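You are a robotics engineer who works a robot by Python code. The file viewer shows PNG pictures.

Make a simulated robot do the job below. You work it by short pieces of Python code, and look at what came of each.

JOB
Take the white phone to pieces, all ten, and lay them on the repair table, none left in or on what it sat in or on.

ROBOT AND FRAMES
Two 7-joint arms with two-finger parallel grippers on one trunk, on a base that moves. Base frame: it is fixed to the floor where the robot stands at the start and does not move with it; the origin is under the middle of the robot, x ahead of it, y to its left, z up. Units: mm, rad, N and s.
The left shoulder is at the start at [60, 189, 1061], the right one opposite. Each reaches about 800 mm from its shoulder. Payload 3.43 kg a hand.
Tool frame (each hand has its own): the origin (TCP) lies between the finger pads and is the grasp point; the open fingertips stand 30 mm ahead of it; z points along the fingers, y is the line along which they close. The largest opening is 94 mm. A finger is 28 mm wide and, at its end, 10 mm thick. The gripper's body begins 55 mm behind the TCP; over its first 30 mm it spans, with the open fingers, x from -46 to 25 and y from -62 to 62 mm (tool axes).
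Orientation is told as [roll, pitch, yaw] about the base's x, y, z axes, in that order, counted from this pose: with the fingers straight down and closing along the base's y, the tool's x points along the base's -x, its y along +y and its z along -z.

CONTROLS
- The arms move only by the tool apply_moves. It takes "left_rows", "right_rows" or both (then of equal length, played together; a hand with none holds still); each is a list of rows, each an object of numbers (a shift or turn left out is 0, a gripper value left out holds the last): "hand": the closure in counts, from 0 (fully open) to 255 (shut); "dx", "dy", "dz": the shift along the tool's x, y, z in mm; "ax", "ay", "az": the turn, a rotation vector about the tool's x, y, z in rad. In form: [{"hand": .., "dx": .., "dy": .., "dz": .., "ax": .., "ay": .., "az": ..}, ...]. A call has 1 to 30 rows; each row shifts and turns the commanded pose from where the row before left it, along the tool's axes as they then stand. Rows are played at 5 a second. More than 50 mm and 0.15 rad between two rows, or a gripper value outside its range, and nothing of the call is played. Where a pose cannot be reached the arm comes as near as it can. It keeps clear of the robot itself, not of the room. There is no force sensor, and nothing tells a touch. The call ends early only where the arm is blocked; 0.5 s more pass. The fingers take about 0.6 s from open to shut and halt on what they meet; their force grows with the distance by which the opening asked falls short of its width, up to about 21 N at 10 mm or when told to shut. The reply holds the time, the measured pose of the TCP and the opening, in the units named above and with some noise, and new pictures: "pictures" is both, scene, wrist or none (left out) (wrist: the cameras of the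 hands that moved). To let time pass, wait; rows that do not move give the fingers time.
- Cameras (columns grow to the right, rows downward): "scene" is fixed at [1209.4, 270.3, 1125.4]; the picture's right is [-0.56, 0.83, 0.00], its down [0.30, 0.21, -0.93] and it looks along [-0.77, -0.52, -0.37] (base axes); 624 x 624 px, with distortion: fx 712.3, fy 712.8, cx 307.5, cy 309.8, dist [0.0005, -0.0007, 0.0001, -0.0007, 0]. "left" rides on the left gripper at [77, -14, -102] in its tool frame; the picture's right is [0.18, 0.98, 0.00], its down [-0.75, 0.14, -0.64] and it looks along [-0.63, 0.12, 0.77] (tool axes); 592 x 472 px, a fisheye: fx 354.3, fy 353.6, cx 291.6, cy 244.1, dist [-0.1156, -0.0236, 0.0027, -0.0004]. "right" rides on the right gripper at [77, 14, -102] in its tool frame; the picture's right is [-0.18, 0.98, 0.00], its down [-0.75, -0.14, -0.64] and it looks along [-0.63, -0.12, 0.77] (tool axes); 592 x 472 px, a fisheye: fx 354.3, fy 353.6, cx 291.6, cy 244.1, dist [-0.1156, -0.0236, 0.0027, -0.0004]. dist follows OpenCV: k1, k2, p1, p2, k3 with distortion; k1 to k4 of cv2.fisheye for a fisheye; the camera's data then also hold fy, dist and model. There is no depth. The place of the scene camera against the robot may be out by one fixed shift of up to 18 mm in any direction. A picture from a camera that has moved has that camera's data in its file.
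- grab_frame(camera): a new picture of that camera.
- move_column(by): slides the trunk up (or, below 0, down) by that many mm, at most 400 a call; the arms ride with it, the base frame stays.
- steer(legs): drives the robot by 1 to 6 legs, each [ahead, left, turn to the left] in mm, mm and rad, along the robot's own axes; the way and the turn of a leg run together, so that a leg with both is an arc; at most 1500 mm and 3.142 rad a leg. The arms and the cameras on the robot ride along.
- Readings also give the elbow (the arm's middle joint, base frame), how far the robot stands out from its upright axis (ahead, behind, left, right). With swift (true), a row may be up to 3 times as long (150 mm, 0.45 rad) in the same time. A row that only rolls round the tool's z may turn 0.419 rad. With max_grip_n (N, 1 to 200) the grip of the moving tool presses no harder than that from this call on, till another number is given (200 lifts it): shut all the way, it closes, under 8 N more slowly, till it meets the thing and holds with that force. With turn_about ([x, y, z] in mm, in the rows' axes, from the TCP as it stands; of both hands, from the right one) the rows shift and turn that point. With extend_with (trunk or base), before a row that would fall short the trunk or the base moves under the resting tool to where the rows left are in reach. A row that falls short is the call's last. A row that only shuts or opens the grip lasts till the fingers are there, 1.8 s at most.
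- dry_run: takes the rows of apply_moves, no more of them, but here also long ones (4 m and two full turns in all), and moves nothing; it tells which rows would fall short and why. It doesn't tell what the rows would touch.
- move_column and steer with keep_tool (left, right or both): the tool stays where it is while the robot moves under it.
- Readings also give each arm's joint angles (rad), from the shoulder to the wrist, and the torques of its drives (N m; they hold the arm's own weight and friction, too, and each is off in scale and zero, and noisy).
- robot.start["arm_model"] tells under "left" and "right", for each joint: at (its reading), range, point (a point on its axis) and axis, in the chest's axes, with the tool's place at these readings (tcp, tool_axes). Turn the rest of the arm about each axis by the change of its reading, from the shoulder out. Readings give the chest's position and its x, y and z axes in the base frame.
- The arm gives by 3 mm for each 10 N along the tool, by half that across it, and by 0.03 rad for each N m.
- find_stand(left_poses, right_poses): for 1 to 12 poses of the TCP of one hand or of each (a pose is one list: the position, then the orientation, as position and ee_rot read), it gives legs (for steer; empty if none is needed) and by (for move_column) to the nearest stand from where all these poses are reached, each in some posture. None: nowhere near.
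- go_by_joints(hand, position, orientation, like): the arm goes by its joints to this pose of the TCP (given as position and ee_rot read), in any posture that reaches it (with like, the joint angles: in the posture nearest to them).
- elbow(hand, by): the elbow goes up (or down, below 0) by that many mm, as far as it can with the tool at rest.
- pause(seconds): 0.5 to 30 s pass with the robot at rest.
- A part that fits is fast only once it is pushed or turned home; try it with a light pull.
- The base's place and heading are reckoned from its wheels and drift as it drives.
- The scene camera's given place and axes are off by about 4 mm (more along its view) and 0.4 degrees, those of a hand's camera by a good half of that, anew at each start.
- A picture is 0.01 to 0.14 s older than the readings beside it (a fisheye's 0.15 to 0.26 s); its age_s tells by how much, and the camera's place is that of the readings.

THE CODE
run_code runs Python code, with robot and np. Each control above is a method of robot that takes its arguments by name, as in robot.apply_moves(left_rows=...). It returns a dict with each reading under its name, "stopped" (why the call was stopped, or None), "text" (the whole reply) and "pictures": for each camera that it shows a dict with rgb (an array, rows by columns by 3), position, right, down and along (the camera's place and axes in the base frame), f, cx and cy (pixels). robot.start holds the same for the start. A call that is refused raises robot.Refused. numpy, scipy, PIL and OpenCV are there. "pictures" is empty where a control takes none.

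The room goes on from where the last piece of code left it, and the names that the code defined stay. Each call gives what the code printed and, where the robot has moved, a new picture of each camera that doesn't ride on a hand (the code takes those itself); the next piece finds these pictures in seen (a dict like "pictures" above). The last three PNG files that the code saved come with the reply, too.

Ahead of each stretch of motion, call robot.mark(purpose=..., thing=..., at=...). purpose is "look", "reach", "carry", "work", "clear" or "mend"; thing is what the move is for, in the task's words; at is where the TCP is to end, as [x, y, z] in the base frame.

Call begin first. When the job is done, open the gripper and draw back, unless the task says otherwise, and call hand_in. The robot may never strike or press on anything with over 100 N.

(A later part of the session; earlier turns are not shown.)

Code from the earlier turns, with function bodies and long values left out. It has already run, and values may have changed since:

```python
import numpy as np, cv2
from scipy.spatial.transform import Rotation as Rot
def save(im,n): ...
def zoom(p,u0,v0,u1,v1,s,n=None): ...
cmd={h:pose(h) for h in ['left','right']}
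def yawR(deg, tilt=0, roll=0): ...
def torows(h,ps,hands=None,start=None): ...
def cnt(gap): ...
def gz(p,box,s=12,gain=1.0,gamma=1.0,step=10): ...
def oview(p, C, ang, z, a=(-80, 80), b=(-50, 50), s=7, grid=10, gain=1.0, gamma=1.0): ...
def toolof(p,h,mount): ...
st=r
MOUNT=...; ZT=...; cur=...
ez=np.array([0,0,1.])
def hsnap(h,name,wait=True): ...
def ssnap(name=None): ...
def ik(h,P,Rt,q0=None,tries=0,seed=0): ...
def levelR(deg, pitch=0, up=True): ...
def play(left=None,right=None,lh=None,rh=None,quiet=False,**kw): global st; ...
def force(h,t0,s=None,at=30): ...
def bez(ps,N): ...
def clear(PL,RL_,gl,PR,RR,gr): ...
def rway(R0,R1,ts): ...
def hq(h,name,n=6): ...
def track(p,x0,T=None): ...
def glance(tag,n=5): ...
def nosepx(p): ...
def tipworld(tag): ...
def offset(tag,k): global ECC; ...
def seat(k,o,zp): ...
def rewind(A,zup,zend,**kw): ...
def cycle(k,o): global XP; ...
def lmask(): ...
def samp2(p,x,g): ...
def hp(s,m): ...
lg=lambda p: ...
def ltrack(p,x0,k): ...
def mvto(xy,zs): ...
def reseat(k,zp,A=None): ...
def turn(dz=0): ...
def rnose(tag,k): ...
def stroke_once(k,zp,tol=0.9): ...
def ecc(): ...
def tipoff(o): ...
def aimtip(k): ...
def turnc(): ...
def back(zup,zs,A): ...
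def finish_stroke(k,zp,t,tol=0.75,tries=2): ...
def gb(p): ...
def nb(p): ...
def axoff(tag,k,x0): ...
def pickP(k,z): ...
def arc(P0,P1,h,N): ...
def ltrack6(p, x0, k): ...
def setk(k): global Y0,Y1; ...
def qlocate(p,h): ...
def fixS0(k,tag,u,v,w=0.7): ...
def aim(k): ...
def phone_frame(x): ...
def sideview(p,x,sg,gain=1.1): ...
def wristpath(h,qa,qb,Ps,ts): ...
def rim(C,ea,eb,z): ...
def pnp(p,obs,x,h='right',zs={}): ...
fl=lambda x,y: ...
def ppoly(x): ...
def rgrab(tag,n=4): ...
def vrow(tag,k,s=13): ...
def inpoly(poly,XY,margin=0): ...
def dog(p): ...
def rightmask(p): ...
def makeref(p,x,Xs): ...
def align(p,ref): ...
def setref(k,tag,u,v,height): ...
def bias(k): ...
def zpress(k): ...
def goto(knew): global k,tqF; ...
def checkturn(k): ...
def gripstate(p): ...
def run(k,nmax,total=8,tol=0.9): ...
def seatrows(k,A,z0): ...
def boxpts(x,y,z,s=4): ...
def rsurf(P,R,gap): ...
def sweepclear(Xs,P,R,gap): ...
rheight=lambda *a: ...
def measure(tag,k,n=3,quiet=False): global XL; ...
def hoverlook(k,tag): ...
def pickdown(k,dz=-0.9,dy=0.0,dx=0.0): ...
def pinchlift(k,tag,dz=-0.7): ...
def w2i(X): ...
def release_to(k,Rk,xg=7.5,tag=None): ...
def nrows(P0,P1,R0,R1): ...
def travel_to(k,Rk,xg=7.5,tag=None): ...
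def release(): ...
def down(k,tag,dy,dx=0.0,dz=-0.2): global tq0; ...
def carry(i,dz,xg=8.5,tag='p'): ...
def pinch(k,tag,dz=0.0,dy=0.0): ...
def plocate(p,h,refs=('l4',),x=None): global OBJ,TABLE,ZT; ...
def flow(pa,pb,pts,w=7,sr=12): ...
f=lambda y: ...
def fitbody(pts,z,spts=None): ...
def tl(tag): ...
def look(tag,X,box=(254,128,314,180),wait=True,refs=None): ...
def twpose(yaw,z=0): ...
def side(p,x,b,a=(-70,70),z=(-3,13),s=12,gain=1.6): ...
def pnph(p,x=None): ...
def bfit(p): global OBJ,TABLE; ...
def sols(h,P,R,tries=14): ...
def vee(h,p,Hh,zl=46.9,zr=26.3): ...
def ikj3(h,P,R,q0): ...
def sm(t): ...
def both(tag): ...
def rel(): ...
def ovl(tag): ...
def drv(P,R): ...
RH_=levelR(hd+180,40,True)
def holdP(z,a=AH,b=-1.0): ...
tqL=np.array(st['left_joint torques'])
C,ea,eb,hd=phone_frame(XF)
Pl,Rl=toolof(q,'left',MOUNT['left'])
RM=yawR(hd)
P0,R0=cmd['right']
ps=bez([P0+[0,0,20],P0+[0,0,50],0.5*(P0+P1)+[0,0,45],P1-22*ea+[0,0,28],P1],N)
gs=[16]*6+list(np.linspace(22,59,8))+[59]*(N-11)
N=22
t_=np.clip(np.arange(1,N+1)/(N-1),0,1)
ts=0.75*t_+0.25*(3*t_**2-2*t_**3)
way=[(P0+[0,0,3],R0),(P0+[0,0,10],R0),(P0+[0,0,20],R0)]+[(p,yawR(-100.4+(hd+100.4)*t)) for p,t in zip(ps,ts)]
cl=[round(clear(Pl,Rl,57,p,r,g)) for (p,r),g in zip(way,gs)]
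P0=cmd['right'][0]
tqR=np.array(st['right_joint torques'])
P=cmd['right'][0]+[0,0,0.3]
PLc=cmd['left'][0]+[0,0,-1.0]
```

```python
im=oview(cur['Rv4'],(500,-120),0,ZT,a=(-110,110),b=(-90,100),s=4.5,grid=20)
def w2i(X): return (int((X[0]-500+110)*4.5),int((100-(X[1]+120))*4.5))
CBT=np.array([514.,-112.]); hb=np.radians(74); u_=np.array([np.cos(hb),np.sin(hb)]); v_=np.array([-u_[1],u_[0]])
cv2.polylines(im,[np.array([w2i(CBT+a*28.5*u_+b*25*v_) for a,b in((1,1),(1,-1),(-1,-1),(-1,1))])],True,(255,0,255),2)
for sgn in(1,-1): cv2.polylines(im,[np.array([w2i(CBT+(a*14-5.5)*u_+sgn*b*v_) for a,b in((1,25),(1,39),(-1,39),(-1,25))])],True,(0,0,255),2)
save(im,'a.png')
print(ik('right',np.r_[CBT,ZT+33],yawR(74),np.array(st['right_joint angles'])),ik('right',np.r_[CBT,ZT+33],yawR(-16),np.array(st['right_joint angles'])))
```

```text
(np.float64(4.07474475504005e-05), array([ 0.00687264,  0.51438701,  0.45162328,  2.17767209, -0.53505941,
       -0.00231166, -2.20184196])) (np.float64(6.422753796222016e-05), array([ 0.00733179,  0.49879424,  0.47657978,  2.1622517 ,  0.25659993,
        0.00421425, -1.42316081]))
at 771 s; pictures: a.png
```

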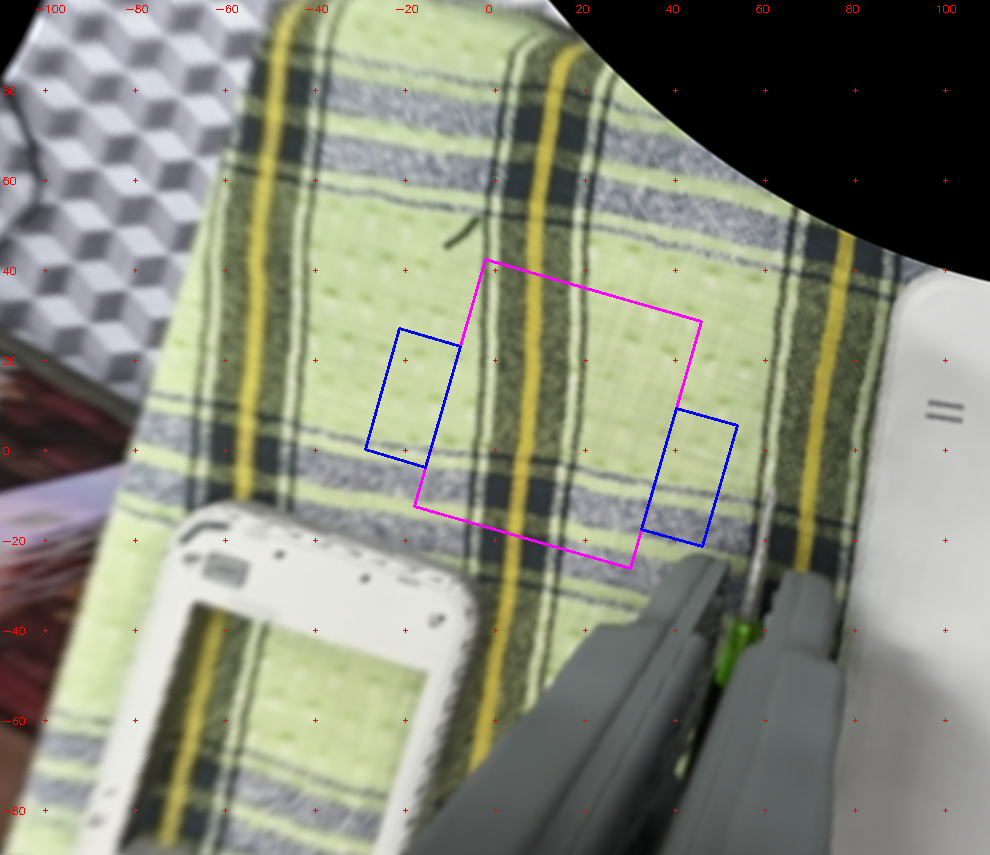

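```python
CBT=np.array([514.,-109.]); RBv=yawR(74); rad=np.r_[CBT-[476,145],0]; rad/=np.linalg.norm(rad)
RBt=Rot.from_rotvec(np.radians(2.3)*np.cross(-ez,-rad)).as_matrix()@RBv; print(RBt[:,2])
TB=np.r_[CBT+5.6*RBv[:2,0],ZT]; PBh=TB+[0,0,11]-30*RBt[:,2]
print(ikj3('right',PBh,RBt,[0,0.6,0.3,2.2,0,0.05,-2.7]))
P0,R0=cmd['right']; N=16
pre=[P0+[0,0,4]-0.5*ea,P0+[0,0,9]-3*ea,P0+[0,0,14]-8*ea]
ps=pre+bez([pre[-1],pre[-1]+[0,0,22]-22*ea,0.5*(P0+PBh)+[0,-20,42],PBh+[5,-12,28],PBh],N); Rs=[R0]*3+rway(R0,RBt,sm(np.arange(1,N+1)/(N-4))); wayR=list(zip(ps,Rs))
PL0=cmd['left'][0]; PLE=np.array([868.,-98.,865.]); RLE=levelR(215,58,True)
lp=[PL0,PL0+[0,0,2.5],PL0+[0,0,5.5]+0.8*ea,PL0+[0,0,10]+2*ea]; lp+=bez([lp[-1],lp[-1]+[0,0,25]+12*ea,PLE],N-1); wayL=list(zip(lp,[RH_]*4+rway(RH_,RLE,sm(np.arange(1,N)/(N-1)))))
print([round(clear(a,b,57,c,d,50)) for (a,b),(c,d) in zip(wayL,wayR)],[round(c[2]-30-ZT) for c,d in wayR])
d=robot.dry_run(left_rows=torows('left',wayL+[wayL[-1]]),right_rows=torows('right',wayR+[(PBh-[0,0,8],RBt)]))['text']; print(d)
assert d.startswith('every') and min(clear(a,b,57,c,d_,50) for (a,b),(c,d_) in zip(wayL,wayR))>3
robot.mark(purpose='carry',thing='battery',at=list(map(float,PBh-[0,0,8])))
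play(left=wayL,right=wayR)
p,q,s=both('w1'); cur['Rw1']=q=qlocate(q,'right'); Pr,Rr=toolof(q,'right',MOUNT['right']); print(q['nloc'],(Pr-cmd['right'][0]).round(2),'tips',(Pr+30*Rr[:,2])[2]-ZT); o=bfit(q) if False else None
```

```text
[-0.00593789  0.03969008 -0.9991944 ]
(np.float64(0.0), array([ 0.01,  0.58,  0.3 ,  2.23, -0.  ,  0.07, -2.74]))
[6, 9, 15, 18, 22, 28, 40, 47, 61, 82, 97, 117, 142, 168, 191, 210, 224, 233, 238] [12, 17, 22, 24, 28, 32, 35, 38, 41, 42, 42, 40, 38, 34, 29, 24, 19, 14, 11]
every row is in reach
t 775.1 stopped None {"left joints allow a turn about the tool's z of": [3.84, -2.618], "right joints allow a turn about the tool's z of": [6.109, -0.349]}
left [868.1 -97.8 864.7] [-0.003, 0.562, 0.611] gap 57.2 err [ 0.1  0.2 -0.3] [ 0.003  0.003 -0.   ] q [0.291, 0.199, 0.504, 2.22, 1.415, 0.559, 0.403] tq [0.33, -7.62, -7.21, -1.49, 0.11, 0.65, 0.13]
right [ 511.4 -113.   770.2] [0.014, -0.039, 1.285] gap 49.9 err [-1.2  2.6 -0.5] [ 0.003 -0.003  0.006] q [0.007, 0.588, 0.307, 2.238, 0.045, 0.049, -2.775] tq [-0.2, -7.12, -5.54, -0.79, -0.01, 0.12, 0.07]
43 [-1.2   1.45 -1.11] tips 9.899119504607597
at 776 s; pictures: scene, a.png, b.png
```

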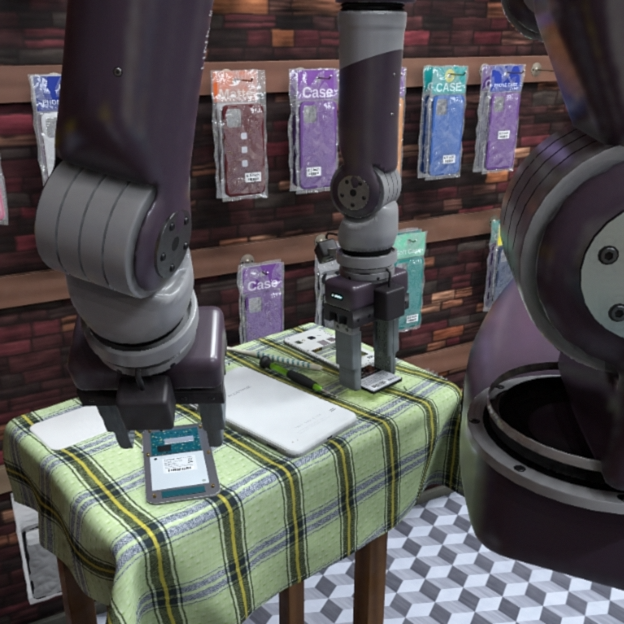

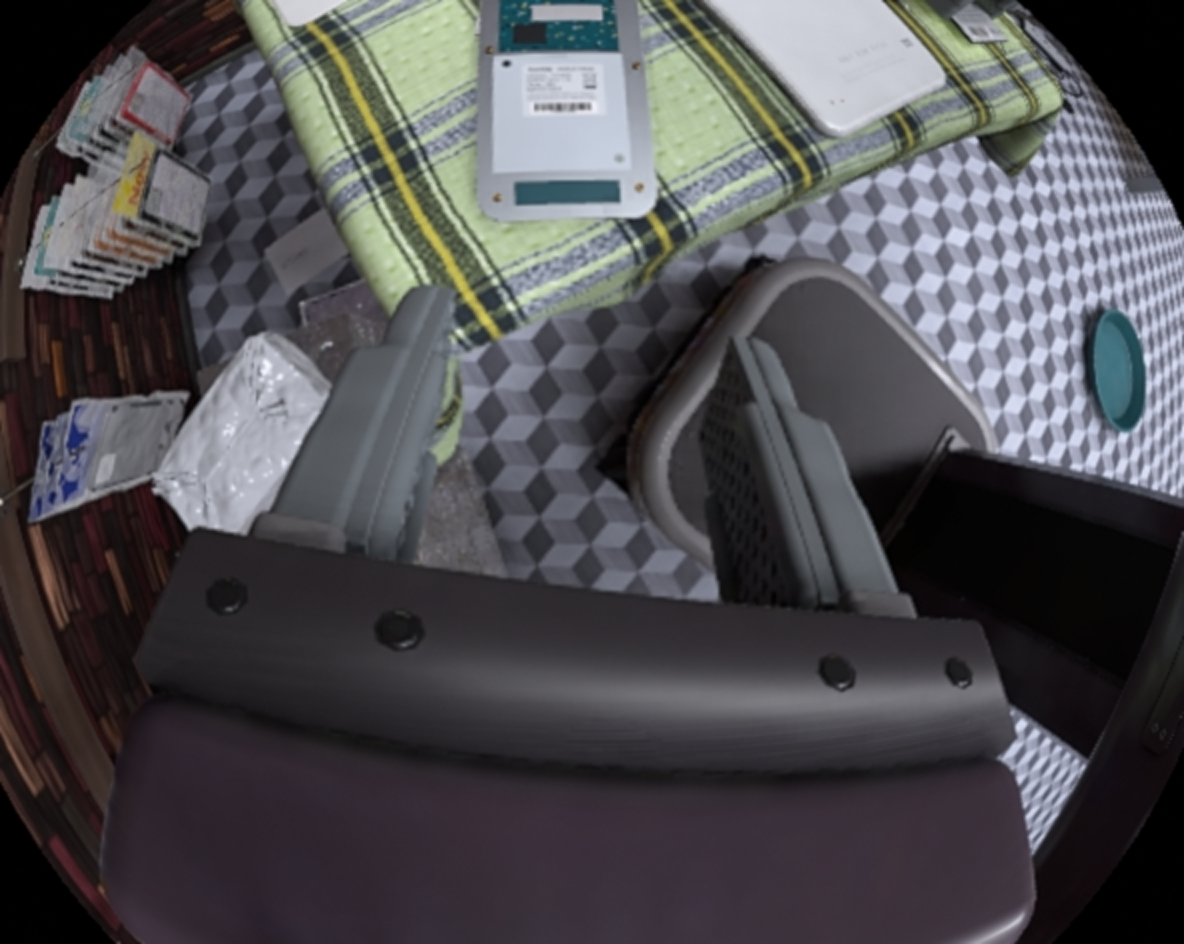

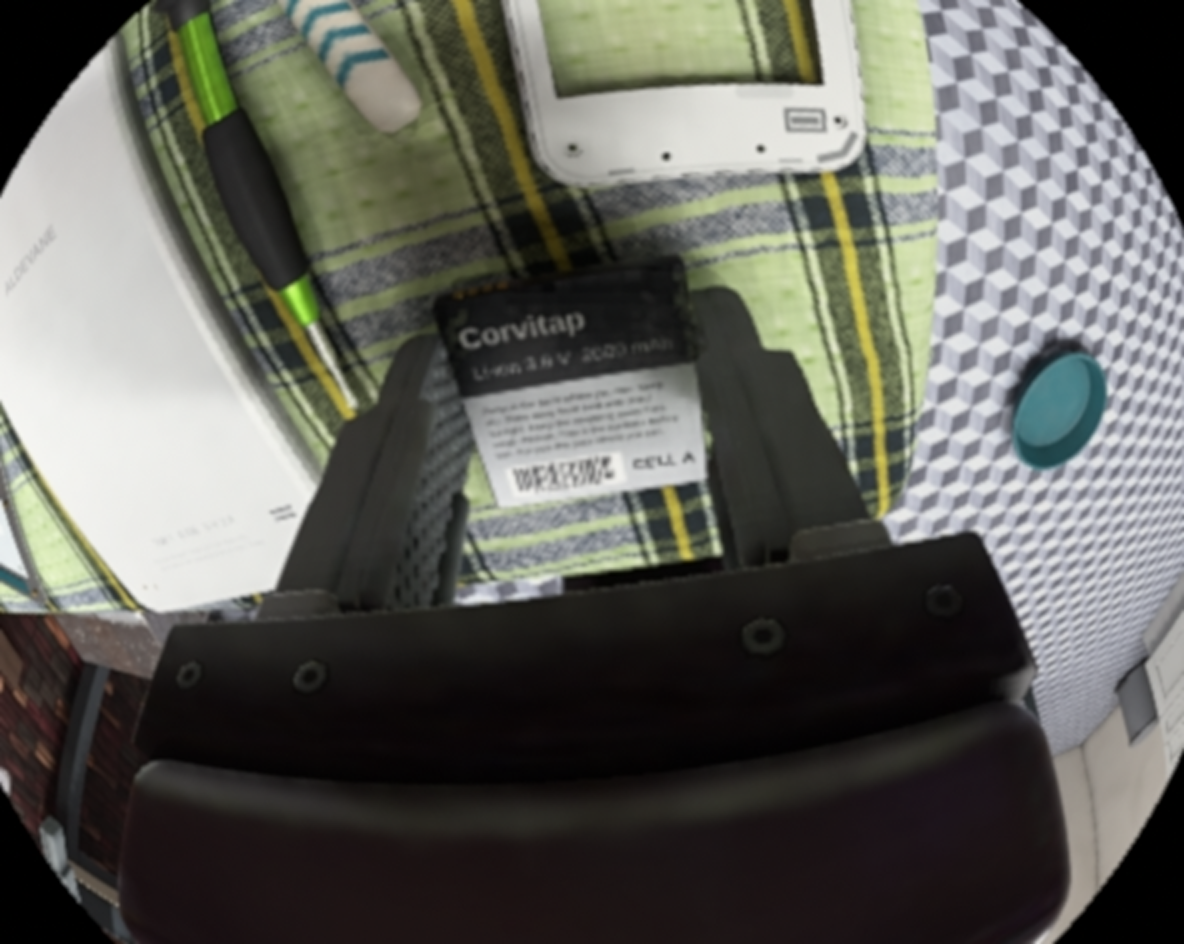

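```python
tqR=np.array(st['right_joint torques']); P=cmd['right'][0]+[0,0,-7.4]
play(right=[(P+[0,0,z],RBt) for z in (4,1.3,0)],quiet=True)
p=hsnap('right','Rw2'); p=hq('right','Rw2',4); cur['Rw2']=q=qlocate(p,'right'); Pr,Rr=toolof(q,'right',MOUNT['right']); print(q['nloc'],(Pr-cmd['right'][0]).round(2),'tips',(Pr+30*Rr[:,2])[2]-ZT,force('right',tqR),st['right_joint angles'])
save(gz(ssnap('Sw2'),(320,350,420,410),10,1.2,1,10),'a.png')
p=hq('left','Lw1',16); save(gz(p,(225,0,345,120),9,1.0,1.3,10),'b.png')
```

```text
31 [-1.59  1.41  0.74] tips 4.345208430226535 [ 0.2 -0.1 -0.2] [0.007, 0.607, 0.314, 2.224, 0.038, 0.038, -2.779]
at 777 s; pictures: scene, a.png, b.png
```

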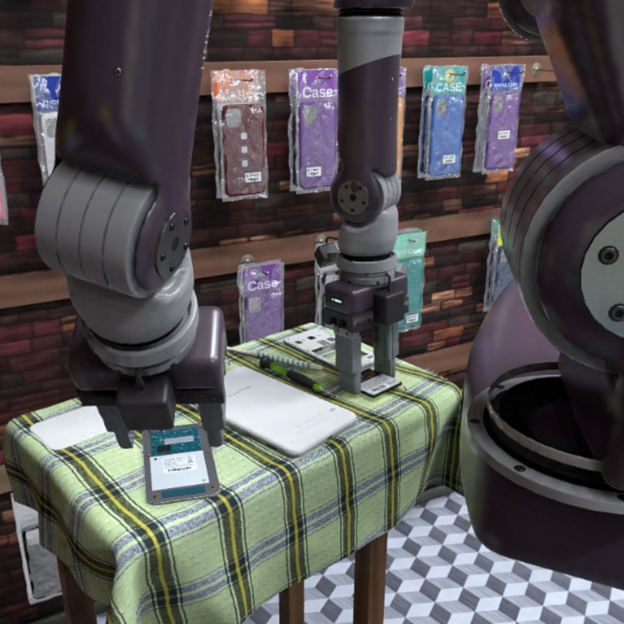

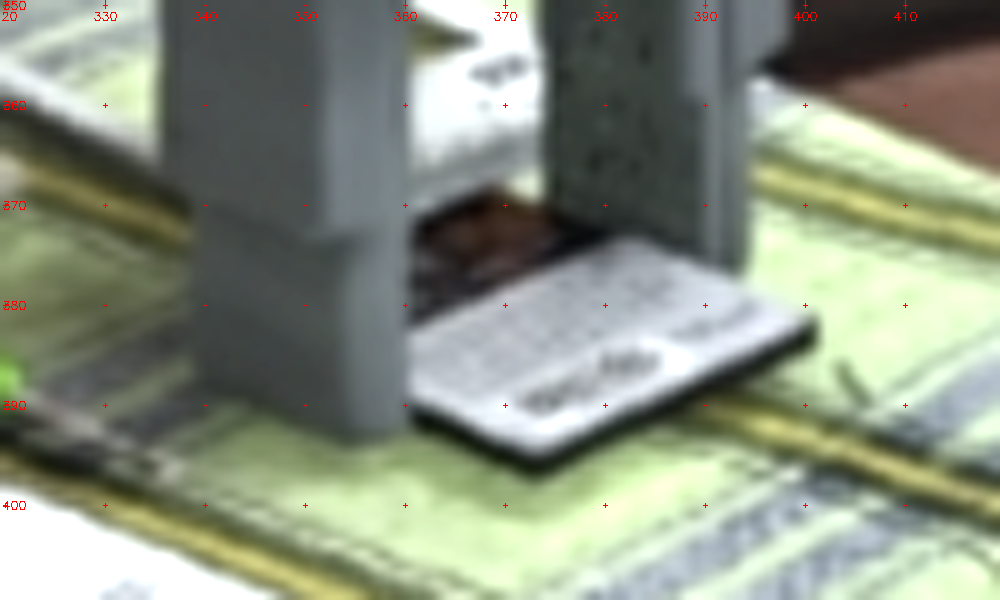

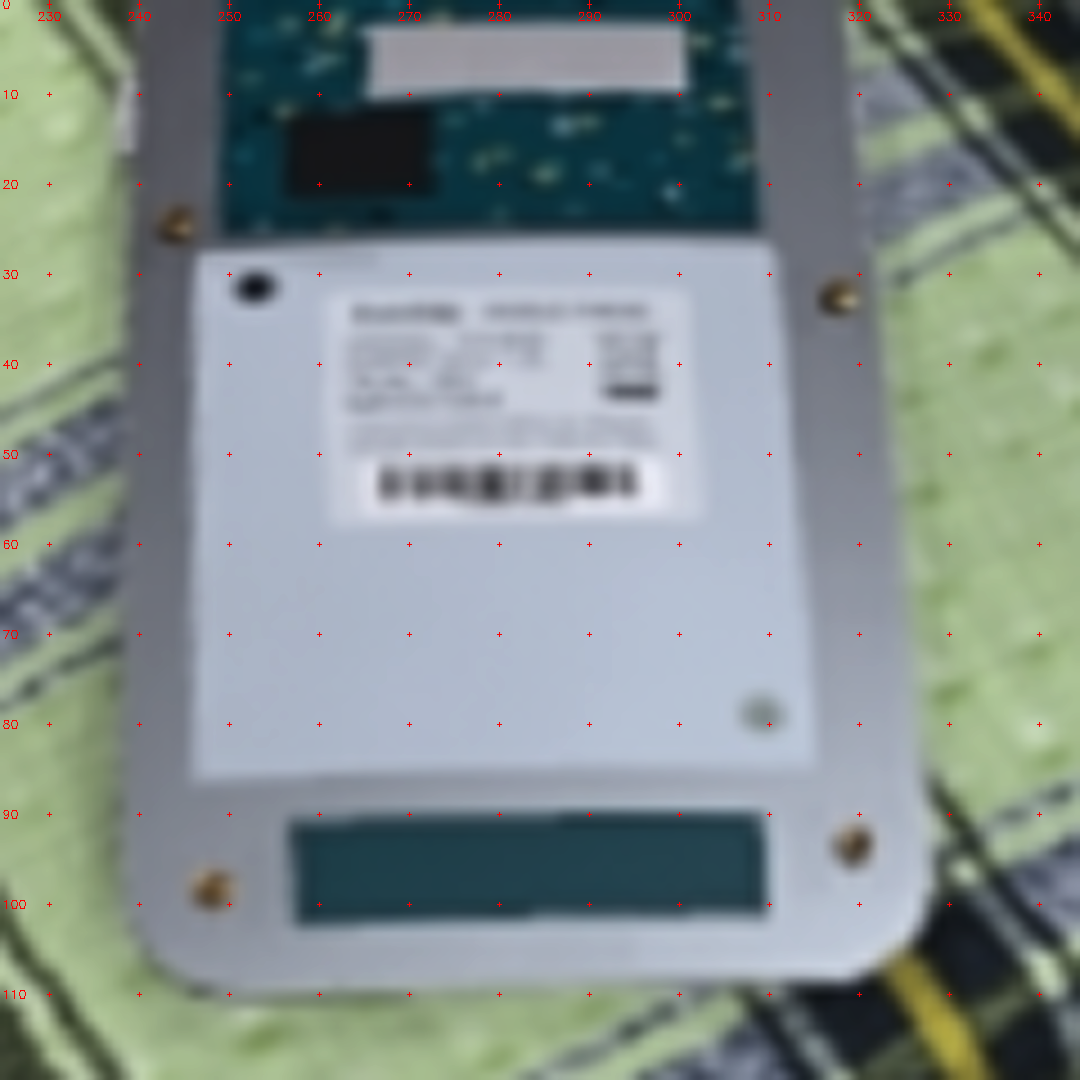

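```python
P=cmd['right'][0]+[0,0,-1.7]
play(right=[(P,RBt),(P,RBt)],quiet=True); print(force('right',tqR))
robot.mark(purpose='clear',thing='battery',at=[545.,-200.,880.])
play(right=[(P,RBt)],rh=[cnt(58)],quiet=True)
PE=np.array([545.,-200.,880.]); RE=yawR(60); N=9
way=[(P+[0,0,3],RBt),(P+[0,0,10],RBt),(P+[0,-1,20],RBt)]+list(zip(bez([P+[0,-1,20],P+[3,-15,65],PE],N),rway(RBt,RE,sm(np.arange(1,N+1)/N))))
d=robot.dry_run(right_rows=torows('right',way))['text']; print(d); assert d.startswith('every')
play(right=way,rh=[None]*4+[cnt(g) for g in (68,80,94,94,94,94,94,94)])
p,q,s=both('w3'); s=hq('scene','Sw3',10); save(zoom(s,0,300,480,540,3.5),'c.png')
```

```text
[-0.8  0.   0.1]
every row is in reach
t 780.9 stopped None {"right joints allow a turn about the tool's z of": [5.411, -0.524]}
right [ 546.  -198.8  880.6] [0.004, -0.009, 1.049] gap 93.9 err [1.  1.2 0.6] [-0.004 -0.009 -0.002] q [-0.056, 0.464, 0.084, 2.051, 0.005, 0.546, -2.435] tq [-0.36, -7.14, -6.7, -4.08, 0.1, 0.02, 0.04]
at 781 s; pictures: scene, a.png, b.png, c.png
```

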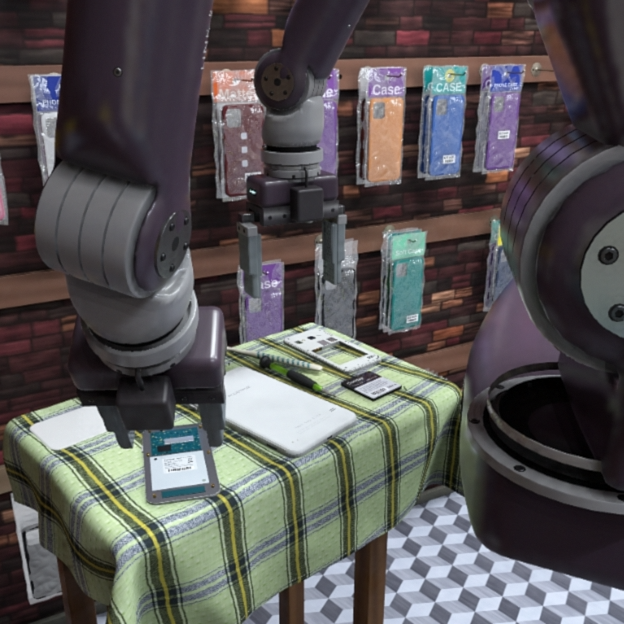

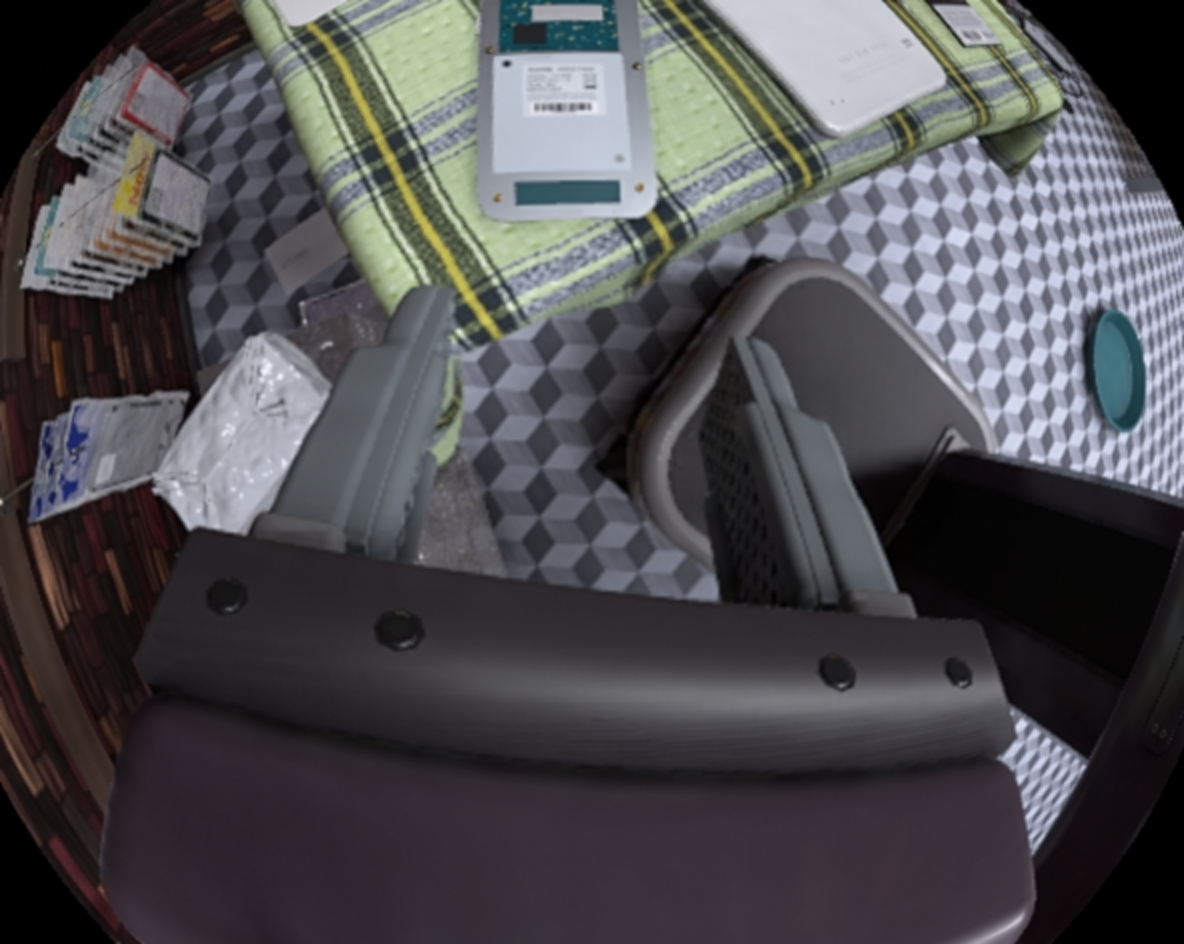

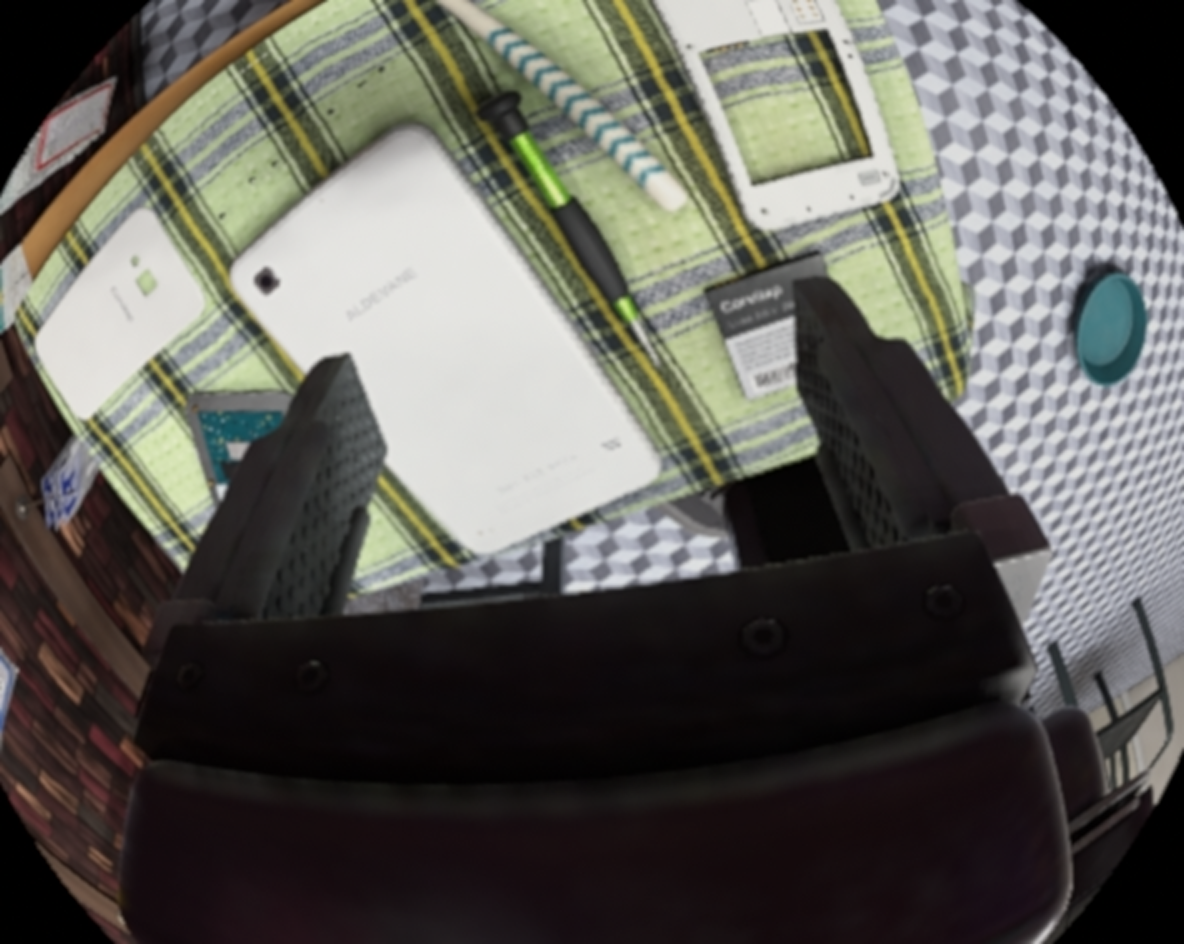

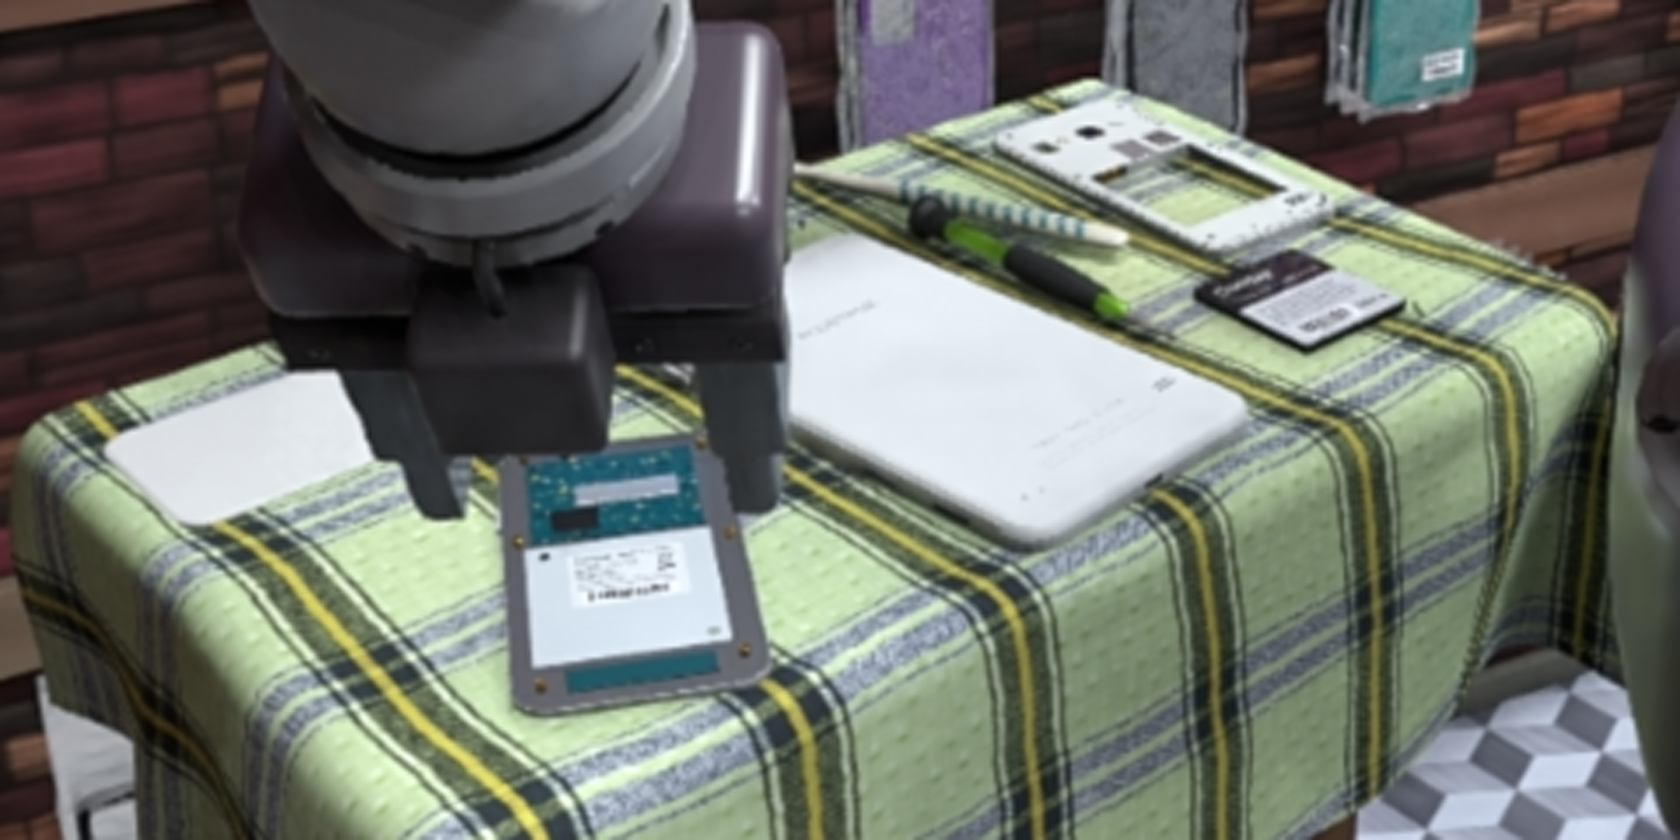

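```python
from PIL import Image
for cam in ['scene','right','left']:
    r = robot.grab_frame(camera=cam)
    p = r['pictures'][cam]
    im = Image.fromarray(p['rgb'])
    im = im.resize((im.width*2, im.height*2), Image.LANCZOS)
    im.save(f'final_{cam}.png')
print(r['text'][:1500])
```

```text
taken
at 781 s; pictures: final_scene.png, final_right.png, final_left.png
```

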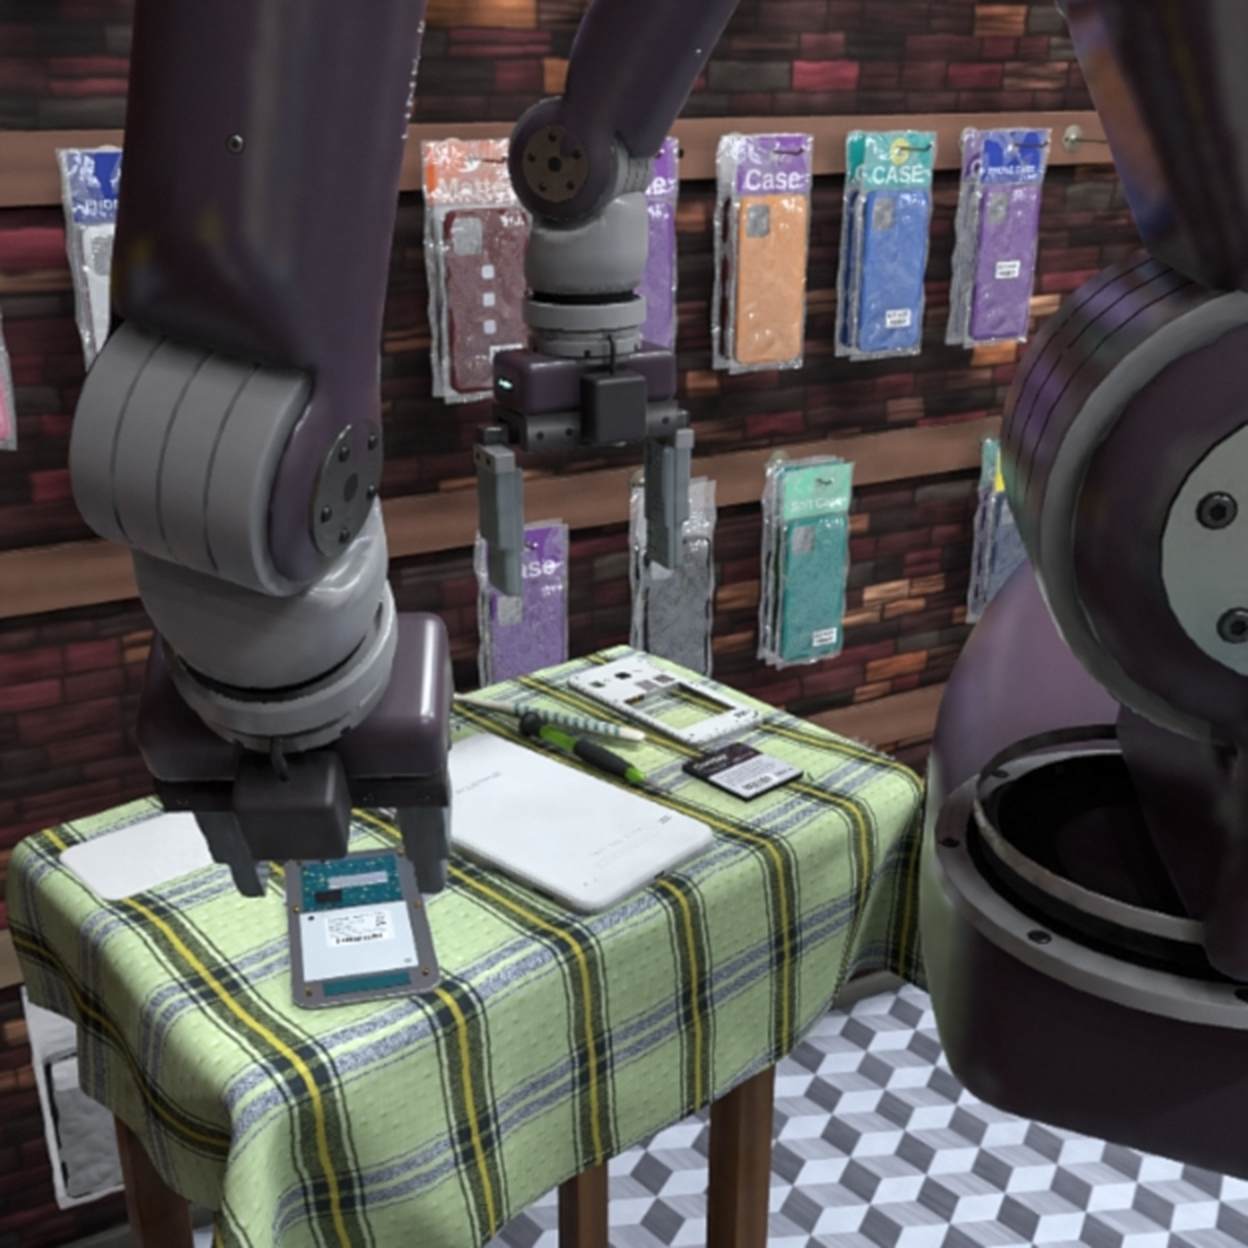

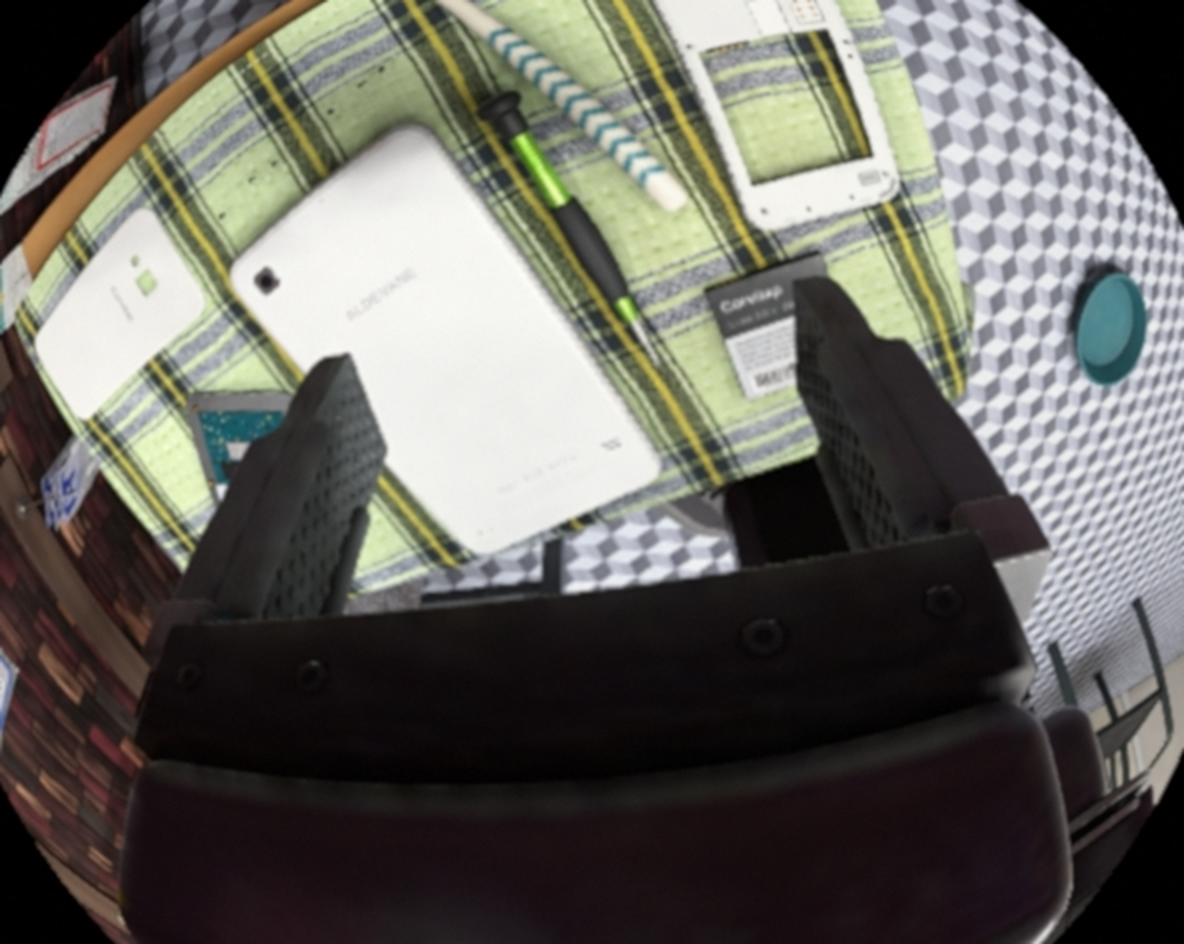

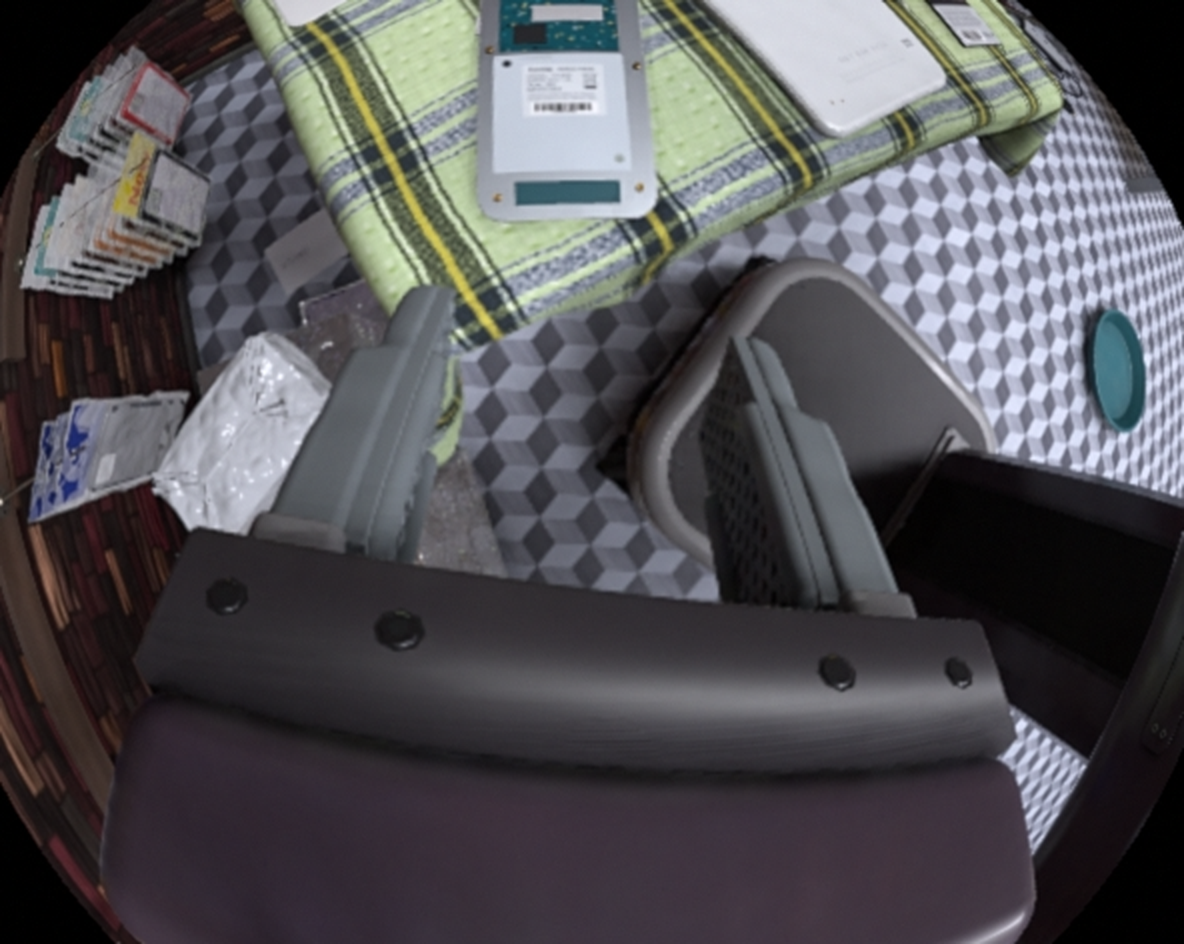

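Request:
hand_in()

```text
Handed in.
```

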